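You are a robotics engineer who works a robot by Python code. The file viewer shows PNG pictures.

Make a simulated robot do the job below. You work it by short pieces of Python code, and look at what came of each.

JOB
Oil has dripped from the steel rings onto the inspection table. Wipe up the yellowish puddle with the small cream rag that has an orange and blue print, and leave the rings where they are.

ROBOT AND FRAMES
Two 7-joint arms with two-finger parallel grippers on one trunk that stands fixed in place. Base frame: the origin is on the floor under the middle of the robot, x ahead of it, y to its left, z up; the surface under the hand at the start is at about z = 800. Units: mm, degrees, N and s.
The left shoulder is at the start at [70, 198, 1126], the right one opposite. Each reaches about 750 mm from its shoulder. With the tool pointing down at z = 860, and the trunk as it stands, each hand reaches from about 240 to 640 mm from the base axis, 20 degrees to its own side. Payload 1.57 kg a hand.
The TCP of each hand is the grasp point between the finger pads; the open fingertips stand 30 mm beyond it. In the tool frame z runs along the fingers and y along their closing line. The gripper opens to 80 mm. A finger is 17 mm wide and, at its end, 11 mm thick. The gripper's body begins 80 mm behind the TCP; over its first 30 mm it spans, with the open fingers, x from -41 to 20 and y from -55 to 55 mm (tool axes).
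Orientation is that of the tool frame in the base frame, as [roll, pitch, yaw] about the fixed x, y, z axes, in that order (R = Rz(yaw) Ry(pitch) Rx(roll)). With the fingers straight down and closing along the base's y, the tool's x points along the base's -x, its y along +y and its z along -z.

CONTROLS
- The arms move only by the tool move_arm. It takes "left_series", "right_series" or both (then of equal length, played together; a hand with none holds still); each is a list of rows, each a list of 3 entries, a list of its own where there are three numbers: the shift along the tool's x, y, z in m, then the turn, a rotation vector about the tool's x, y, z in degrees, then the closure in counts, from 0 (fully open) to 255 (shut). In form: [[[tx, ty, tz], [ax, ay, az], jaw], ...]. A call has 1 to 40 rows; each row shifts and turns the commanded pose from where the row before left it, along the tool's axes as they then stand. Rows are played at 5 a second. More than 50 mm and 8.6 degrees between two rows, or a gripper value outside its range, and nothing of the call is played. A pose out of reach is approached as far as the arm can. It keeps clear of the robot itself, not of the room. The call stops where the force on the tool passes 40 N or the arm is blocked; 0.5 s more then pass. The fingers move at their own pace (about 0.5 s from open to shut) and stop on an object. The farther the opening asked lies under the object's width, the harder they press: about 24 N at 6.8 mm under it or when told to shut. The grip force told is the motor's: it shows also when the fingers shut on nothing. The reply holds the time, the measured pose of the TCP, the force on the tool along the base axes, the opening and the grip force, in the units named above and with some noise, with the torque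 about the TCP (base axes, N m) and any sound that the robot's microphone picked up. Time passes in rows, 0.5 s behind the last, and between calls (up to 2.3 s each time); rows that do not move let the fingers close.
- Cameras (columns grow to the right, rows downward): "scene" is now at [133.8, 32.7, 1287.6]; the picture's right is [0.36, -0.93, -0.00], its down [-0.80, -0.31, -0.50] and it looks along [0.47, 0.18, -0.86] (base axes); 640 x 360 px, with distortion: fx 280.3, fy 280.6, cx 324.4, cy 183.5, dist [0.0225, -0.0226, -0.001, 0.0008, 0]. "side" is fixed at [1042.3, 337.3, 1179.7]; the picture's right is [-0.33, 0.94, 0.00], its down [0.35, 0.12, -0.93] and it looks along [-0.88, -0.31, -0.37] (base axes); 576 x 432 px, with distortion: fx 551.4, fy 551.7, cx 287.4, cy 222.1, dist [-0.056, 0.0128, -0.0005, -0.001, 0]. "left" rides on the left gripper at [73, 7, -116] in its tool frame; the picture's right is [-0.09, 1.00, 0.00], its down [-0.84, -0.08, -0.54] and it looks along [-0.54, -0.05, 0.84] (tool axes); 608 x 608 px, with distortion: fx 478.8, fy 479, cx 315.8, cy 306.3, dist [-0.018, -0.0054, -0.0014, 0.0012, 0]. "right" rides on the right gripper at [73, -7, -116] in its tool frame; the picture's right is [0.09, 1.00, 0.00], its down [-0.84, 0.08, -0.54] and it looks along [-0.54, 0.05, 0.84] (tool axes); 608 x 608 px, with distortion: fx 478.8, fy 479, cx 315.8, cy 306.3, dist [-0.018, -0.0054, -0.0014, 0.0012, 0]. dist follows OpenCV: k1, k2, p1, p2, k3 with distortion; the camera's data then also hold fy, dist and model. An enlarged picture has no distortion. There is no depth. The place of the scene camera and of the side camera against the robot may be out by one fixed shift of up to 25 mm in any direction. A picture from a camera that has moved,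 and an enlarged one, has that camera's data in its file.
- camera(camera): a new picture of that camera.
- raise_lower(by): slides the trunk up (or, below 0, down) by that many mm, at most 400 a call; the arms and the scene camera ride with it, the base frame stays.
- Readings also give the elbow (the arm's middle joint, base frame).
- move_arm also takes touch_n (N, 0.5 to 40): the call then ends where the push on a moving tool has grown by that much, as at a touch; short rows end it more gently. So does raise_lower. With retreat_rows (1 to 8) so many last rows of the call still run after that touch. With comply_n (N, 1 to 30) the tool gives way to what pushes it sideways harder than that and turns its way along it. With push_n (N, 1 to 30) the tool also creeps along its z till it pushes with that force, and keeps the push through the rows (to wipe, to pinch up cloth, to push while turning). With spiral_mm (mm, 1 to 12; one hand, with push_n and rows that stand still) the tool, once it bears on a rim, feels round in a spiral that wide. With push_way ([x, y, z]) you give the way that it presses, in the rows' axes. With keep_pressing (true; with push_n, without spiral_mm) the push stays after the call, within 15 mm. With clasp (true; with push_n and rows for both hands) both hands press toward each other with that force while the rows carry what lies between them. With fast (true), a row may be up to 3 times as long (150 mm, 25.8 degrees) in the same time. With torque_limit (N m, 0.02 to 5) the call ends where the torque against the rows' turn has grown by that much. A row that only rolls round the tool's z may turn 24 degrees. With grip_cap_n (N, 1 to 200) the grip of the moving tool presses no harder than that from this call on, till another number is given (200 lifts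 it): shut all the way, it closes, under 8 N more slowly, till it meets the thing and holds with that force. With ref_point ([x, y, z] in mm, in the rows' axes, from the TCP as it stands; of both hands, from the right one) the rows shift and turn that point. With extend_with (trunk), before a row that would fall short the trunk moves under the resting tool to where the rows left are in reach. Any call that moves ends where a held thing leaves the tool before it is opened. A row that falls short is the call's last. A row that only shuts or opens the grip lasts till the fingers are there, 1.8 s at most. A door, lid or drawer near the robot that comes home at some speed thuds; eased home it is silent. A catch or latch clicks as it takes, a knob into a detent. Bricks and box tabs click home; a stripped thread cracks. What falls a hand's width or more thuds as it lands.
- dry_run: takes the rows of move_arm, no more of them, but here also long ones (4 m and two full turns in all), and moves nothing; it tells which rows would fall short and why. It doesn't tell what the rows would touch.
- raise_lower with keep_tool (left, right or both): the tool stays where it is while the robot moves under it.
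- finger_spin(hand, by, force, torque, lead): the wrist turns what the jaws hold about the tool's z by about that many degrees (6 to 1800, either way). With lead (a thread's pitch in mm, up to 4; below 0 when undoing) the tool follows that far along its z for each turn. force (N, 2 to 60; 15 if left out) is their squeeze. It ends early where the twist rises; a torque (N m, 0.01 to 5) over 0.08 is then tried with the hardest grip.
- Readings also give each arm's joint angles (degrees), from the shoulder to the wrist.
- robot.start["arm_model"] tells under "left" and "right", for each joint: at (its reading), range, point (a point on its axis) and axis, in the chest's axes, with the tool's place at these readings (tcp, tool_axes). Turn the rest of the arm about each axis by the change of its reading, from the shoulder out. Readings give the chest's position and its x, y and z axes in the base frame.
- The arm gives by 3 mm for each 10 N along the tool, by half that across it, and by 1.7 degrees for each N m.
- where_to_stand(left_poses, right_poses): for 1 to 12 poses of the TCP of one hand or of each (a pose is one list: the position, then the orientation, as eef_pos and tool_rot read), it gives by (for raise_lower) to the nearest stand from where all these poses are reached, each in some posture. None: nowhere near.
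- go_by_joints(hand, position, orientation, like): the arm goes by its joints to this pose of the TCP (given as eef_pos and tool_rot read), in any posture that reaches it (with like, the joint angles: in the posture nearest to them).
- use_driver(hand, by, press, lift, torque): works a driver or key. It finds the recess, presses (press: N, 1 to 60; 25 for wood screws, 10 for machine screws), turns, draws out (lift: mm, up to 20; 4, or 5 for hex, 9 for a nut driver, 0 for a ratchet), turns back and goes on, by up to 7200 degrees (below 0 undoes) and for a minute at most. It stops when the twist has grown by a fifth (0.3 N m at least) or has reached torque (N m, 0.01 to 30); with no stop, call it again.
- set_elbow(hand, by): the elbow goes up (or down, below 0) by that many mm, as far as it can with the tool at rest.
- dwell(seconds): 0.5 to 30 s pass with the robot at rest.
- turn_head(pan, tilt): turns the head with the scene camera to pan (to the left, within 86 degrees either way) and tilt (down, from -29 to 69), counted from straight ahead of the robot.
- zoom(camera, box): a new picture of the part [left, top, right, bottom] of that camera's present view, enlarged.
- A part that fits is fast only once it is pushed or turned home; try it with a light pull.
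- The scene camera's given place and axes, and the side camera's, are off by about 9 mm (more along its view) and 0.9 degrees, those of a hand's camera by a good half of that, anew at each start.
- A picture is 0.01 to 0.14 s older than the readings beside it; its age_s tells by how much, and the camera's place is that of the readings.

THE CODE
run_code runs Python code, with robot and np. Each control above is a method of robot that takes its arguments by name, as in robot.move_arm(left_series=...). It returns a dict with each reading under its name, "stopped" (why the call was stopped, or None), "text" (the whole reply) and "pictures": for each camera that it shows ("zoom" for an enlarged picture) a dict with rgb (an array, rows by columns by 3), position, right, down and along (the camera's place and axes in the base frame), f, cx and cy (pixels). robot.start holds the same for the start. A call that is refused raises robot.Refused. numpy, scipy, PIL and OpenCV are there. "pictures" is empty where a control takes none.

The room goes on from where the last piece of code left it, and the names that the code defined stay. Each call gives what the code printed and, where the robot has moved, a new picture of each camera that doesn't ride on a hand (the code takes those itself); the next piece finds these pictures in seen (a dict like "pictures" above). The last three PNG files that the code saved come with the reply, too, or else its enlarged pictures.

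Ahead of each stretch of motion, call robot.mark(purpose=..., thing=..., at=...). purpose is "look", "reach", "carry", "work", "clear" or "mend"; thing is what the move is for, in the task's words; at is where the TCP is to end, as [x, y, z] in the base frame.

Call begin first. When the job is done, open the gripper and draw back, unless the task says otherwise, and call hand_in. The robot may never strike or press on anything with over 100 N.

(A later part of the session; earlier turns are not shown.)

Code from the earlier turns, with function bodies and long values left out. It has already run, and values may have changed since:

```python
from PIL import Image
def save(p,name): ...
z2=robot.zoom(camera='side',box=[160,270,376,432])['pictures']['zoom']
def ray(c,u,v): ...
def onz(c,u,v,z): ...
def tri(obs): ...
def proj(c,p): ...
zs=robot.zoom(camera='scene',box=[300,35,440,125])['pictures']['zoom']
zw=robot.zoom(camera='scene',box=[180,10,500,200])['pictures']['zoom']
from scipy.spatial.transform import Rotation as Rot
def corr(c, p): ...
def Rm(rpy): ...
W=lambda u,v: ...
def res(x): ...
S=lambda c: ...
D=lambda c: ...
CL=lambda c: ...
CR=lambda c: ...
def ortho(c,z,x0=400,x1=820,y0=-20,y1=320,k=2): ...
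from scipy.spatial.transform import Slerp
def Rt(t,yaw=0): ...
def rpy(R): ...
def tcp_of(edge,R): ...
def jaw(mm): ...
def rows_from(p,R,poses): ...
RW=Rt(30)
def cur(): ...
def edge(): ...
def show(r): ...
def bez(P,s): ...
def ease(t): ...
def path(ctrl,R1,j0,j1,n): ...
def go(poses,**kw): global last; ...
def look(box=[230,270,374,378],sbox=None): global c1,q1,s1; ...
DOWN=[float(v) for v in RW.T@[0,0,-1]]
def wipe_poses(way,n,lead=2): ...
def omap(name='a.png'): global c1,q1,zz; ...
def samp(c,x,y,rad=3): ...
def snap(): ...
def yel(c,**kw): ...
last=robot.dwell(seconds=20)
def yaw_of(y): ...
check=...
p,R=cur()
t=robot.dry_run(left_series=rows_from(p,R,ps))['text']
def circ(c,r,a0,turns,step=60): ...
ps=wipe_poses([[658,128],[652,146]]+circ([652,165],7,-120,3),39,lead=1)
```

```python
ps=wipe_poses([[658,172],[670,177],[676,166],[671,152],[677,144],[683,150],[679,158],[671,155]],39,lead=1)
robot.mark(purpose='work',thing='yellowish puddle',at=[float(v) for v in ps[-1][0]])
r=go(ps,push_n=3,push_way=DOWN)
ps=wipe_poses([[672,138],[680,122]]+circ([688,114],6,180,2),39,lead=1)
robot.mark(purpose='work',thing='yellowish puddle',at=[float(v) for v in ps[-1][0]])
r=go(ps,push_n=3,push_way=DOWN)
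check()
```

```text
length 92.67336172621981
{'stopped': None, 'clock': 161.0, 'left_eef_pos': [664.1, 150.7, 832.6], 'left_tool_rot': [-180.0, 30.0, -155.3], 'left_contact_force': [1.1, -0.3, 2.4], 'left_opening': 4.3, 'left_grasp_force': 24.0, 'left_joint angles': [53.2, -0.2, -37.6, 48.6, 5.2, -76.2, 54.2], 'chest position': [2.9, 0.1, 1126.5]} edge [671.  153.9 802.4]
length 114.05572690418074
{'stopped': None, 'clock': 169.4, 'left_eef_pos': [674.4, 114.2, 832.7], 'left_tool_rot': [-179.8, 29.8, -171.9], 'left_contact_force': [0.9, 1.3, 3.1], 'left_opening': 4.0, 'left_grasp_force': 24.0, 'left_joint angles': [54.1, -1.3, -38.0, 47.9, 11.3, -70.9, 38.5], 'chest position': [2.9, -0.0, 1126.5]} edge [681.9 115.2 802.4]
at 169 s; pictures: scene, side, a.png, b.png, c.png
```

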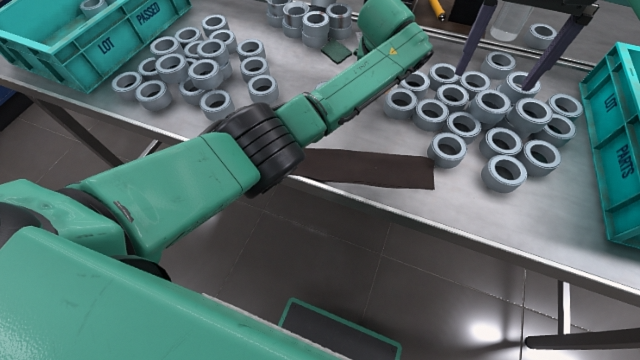

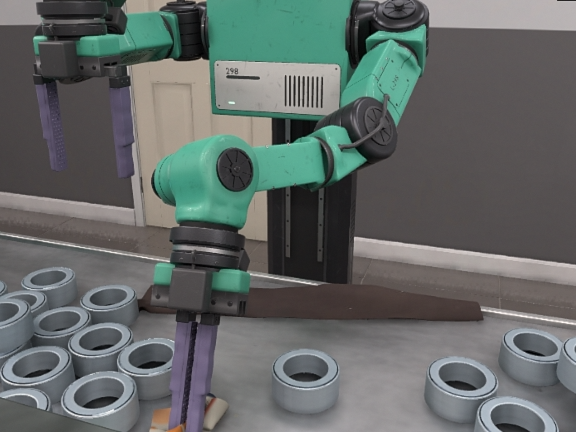

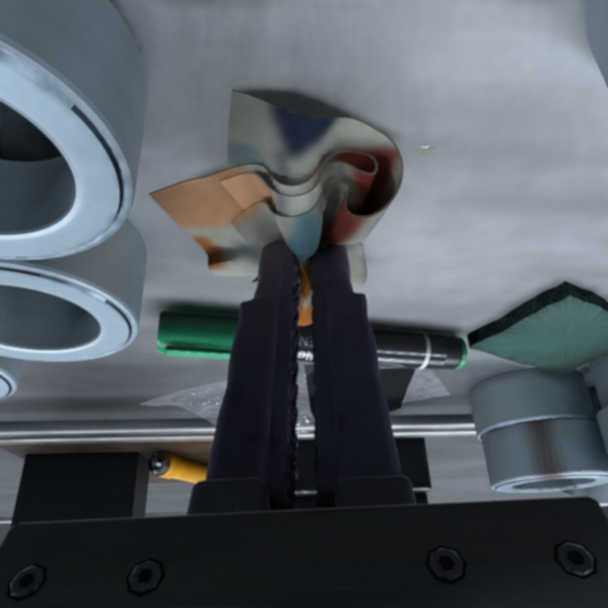

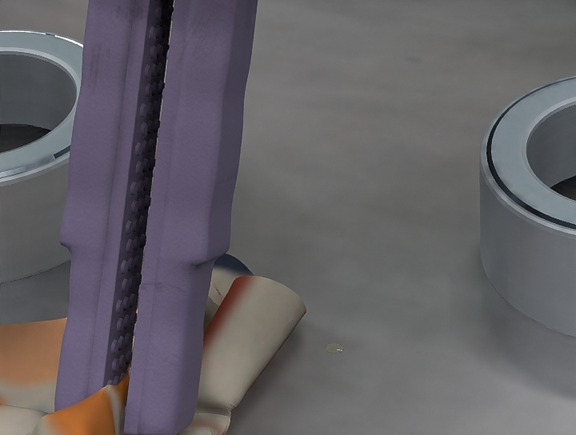

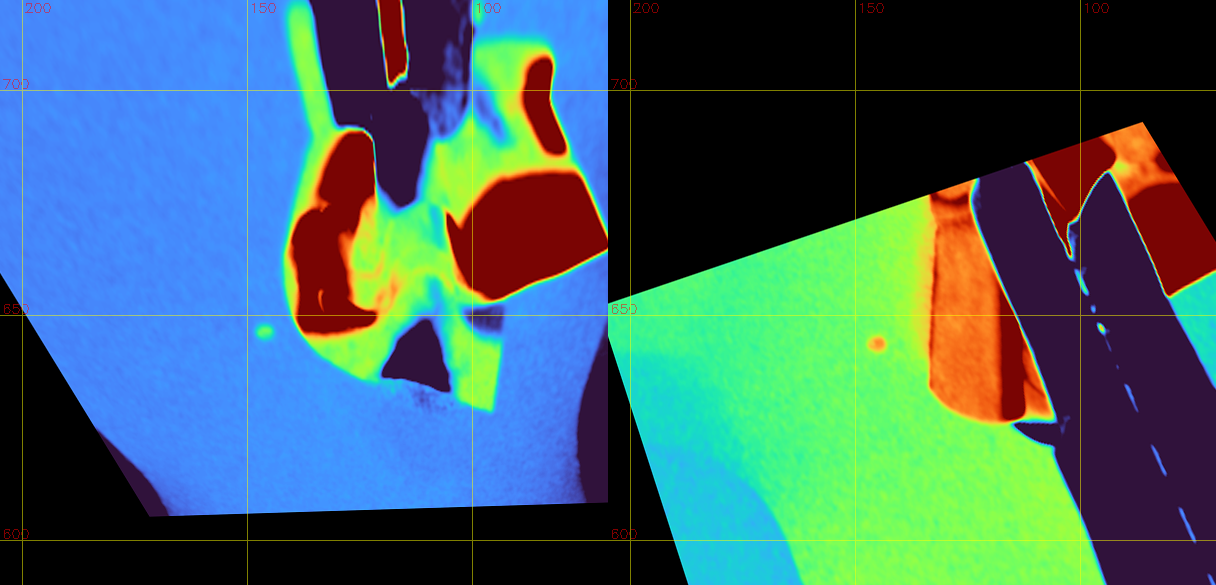

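```python
ps=wipe_poses([[672,128],[664,143],[662,157],[669,163],[671,154],[663,148],[657,155],[660,164]],35,lead=1)
robot.mark(purpose='work',thing='yellowish puddle',at=[float(v) for v in ps[-1][0]])
r=go(ps,push_n=3,push_way=DOWN)
check()
```

```text
length 94.48618296887501
{'stopped': None, 'clock': 177.1, 'left_eef_pos': [652.7, 159.3, 833.3], 'left_tool_rot': [-179.8, 30.0, -151.8], 'left_contact_force': [-0.3, -0.9, 3.9], 'left_opening': 4.0, 'left_grasp_force': 24.6, 'left_joint angles': [49.9, 0.2, -34.7, 53.4, 1.5, -79.5, 56.1], 'chest position': [3.9, 0.4, 1127.2]} edge [659.5 162.8 803.1]
at 177 s; pictures: scene, side, a.png, b.png, c.png
```

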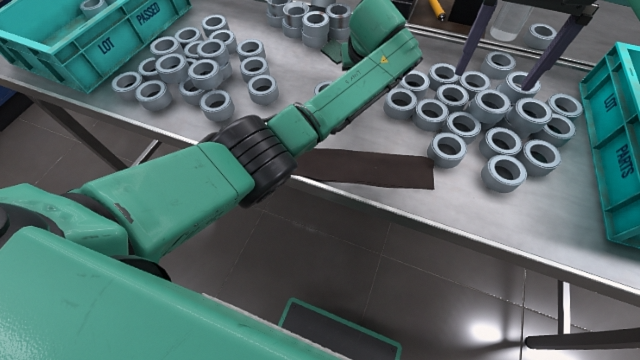

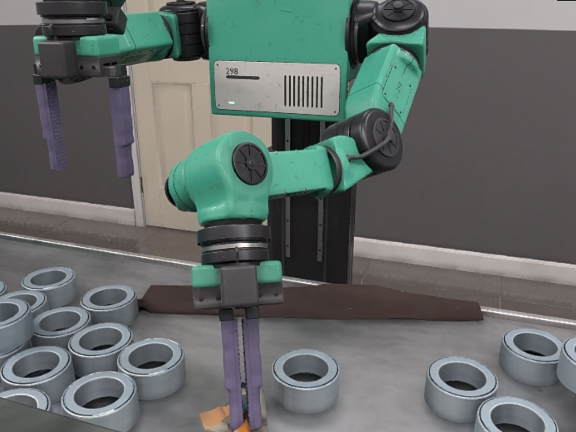

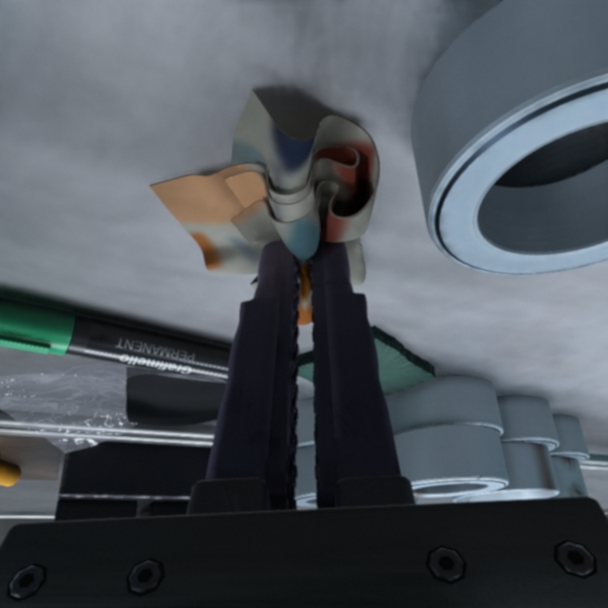

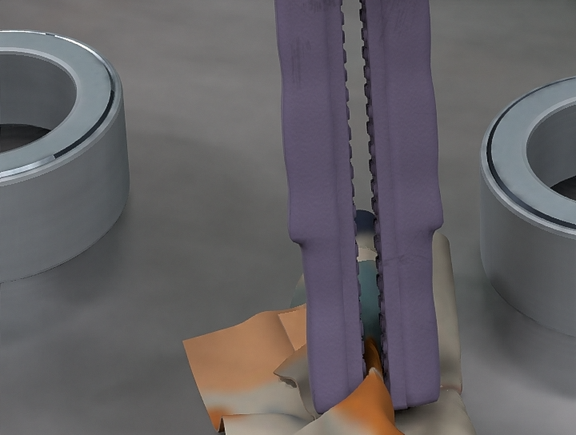

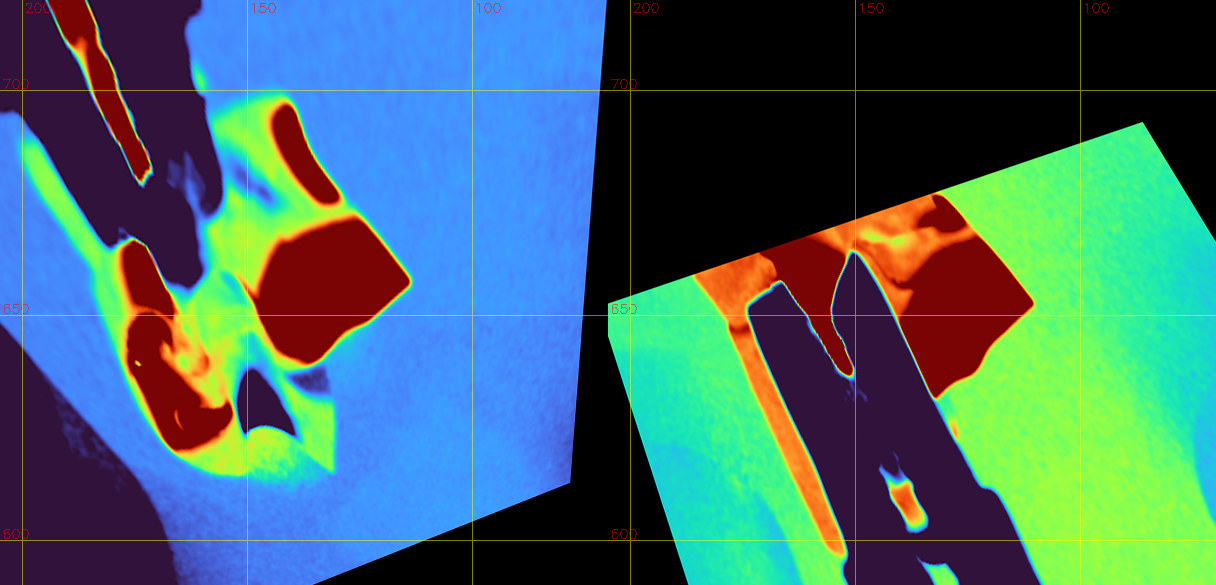

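```python
T=tcp_of([502,160,845],RW)
robot.mark(purpose='carry',thing='small cream rag',at=[float(v) for v in tcp_of([502,160,807],RW)])
p,_=cur()
ps=path([p+[3,-10,75],tcp_of([610,90,880],RW),T+[15,-25,35],T],RW,255,255,16)
print(np.array([q+Q@[8.5,0,30] for q,Q,_ in ps]))
r=go(ps)
A=robot.zoom(camera='left',box=[100,60,540,500])['pictures']['zoom']
B=robot.zoom(camera='side',box=[150,275,360,432])['pictures']['zoom']
C=robot.zoom(camera='scene',box=[300,35,440,125])['pictures']['zoom']
save(A,'a.png');save(B,'b.png');save(C,'c.png')
```

```text
[[659.6 162.4 805.9]
 [659.5 160.8 813.9]
 [658.3 157.4 825.4]
 [654.5 151.9 838.4]
 [646.8 144.6 851. ]
 [634.3 136.8 861.3]
 [617.1 130.2 868.6]
 [596.3 126.6 872.5]
 [573.8 126.9 873.2]
 [552.1 130.9 871.2]
 [533.5 137.4 866.9]
 [519.4 144.8 861.4]
 [510.1 151.3 855.4]
 [504.9 156.2 850. ]
 [502.6 159.1 846.3]
 [502.  160.  845. ]]
{'stopped': None, 'clock': 180.6, 'left_eef_pos': [494.8, 160.7, 874.0], 'left_tool_rot': [179.9, 29.6, 179.8], 'left_contact_force': [-0.2, 0.8, -0.9], 'left_opening': 4.0, 'left_grasp_force': 24.2, 'left_joint angles': [15.8, 15.4, -25.8, 120.0, 7.3, -100.5, 30.2], 'chest position': [2.5, 1.0, 1126.5]} edge [502.2 160.7 843.7]
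at 181 s; pictures: scene, side, a.png, b.png, c.png
```

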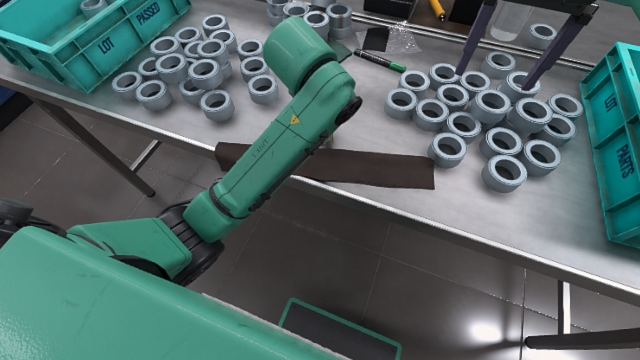

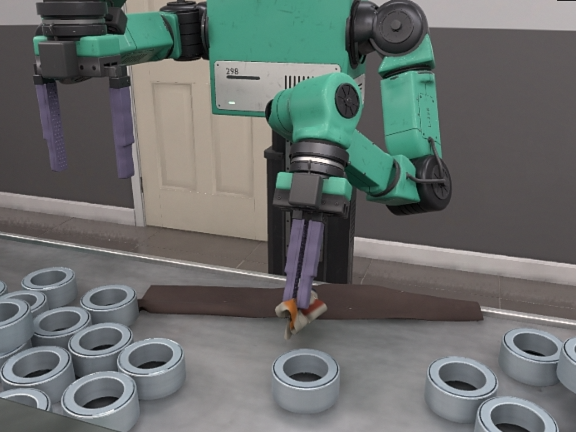

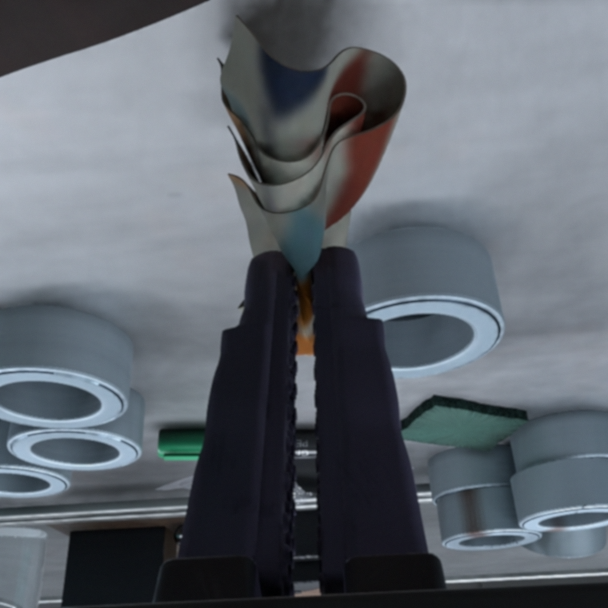

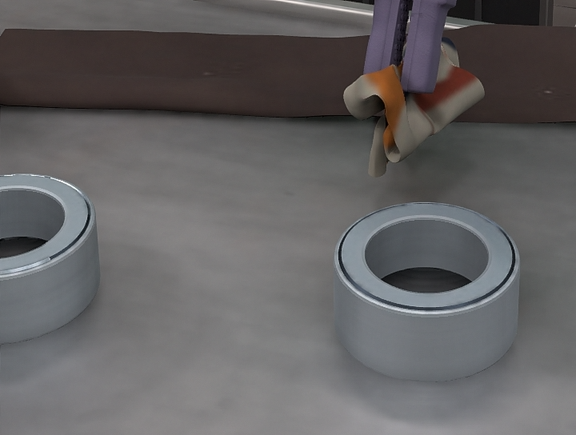

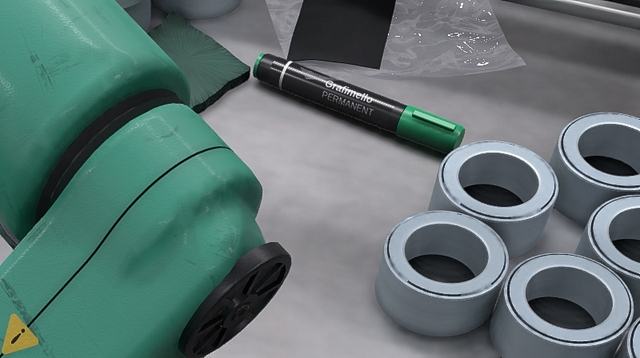

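```python
print(last['left_elbow'])
T=tcp_of([502,163,808],RW)
robot.mark(purpose='carry',thing='small cream rag',at=[float(v) for v in T])
r=go(path([T],RW,255,255,7))
p,R=cur()
RE=Rt(15);TE=np.array([430,290,975.])
ps=[(p,R,jaw(20)),(p+[0,0,1],R,jaw(38)),(p+[0,0,2],R,jaw(45))]
sl=Slerp([0,1],Rot.from_matrix([R,RE]))
n=13
for i in range(1,n+1):
    s_=ease(i/n)
    ps.append((bez([p+[0,0,2],p+[-20,0,110],TE],s_),sl(s_).as_matrix(),round(jaw(45)*max(0,1-s_*2))))
t=robot.dry_run(left_series=rows_from(p,R,ps))['text'];print(t)
if t.startswith('every'):
    robot.mark(purpose='clear',thing='small cream rag',at=[float(v) for v in TE])
    r=go(ps)
zw2=robot.zoom(camera='scene',box=[180,10,500,200])['pictures']['zoom']
z22=robot.zoom(camera='side',box=[160,270,376,432])['pictures']['zoom']
zs2=robot.zoom(camera='scene',box=[300,35,440,125])['pictures']['zoom']
Image.fromarray(np.hstack([zw['rgb'],zw2['rgb']])).save('a.png')
Image.fromarray(np.hstack([z2['rgb'],z22['rgb']])).save('b.png')
Image.fromarray(np.hstack([zs['rgb'],zs2['rgb']])).save('c.png')
```

```text
[157.6, 250.6, 899.0]
{'stopped': None, 'clock': 182.6, 'left_eef_pos': [496.2, 163.8, 840.0], 'left_tool_rot': [179.7, 29.9, 179.9], 'left_contact_force': [0.6, -0.4, 0.1], 'left_opening': 4.0, 'left_grasp_force': 23.9, 'left_joint angles': [11.4, 16.4, -26.6, 117.2, 5.3, -93.2, 30.7], 'chest position': [2.3, 1.0, 1126.5]} edge [503.8 163.9 809.8]
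every row is in reach
{'stopped': None, 'clock': 186.7, 'left_eef_pos': [428.9, 290.7, 972.9], 'left_tool_rot': [-179.8, 15.4, 179.9], 'left_contact_force': [-0.2, -0.7, 0.2], 'left_opening': 79.9, 'left_grasp_force': 0.1, 'left_joint angles': [24.2, 59.9, -8.3, 132.1, 68.0, -110.3, 42.7], 'chest position': [3.6, 1.9, 1127.6]} edge [428.7 290.6 941.7]
at 187 s; pictures: scene, side, a.png, b.png, c.png
```

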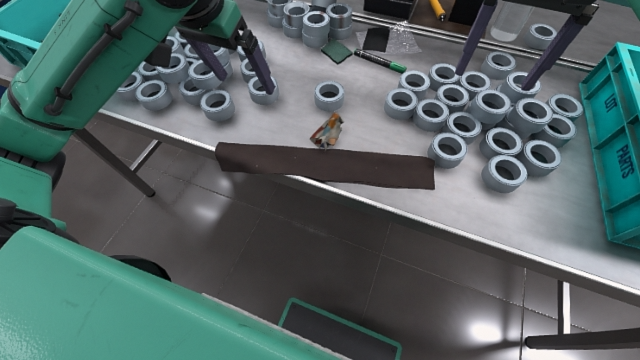

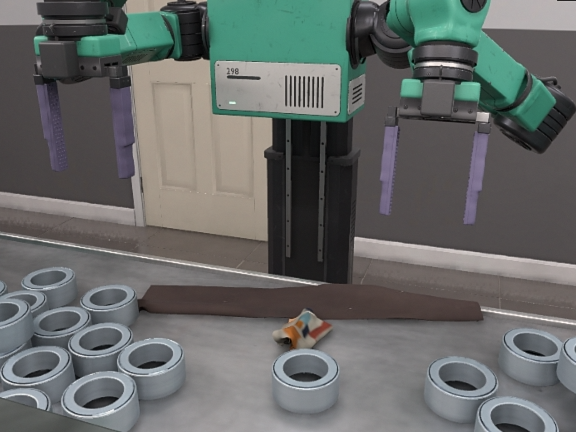

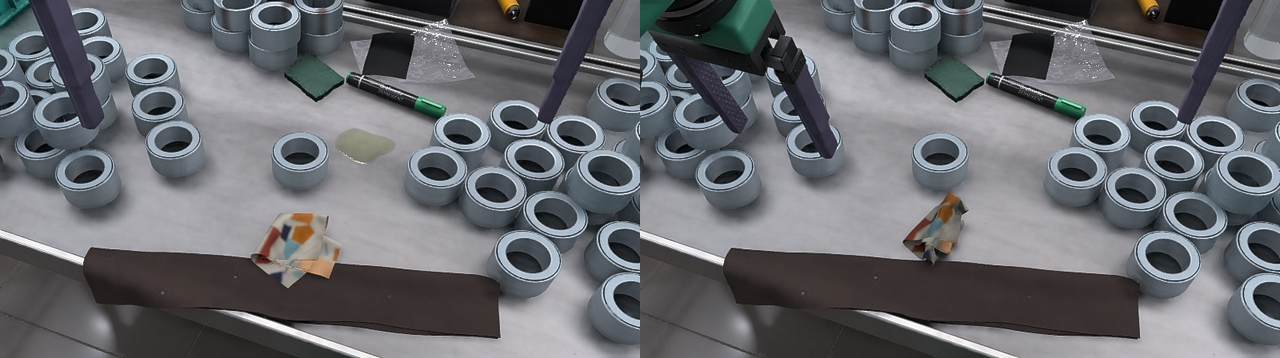

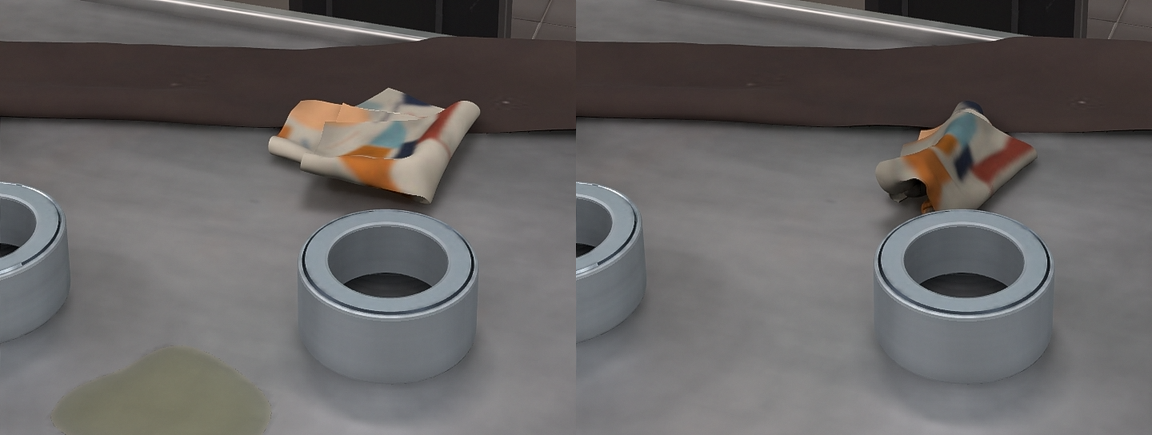

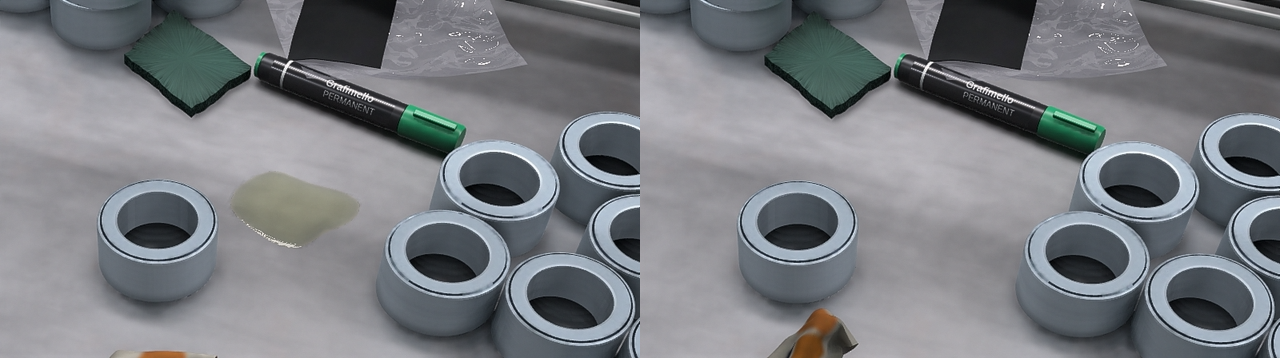

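Request:
hand_in()

```text
Handed in.
```

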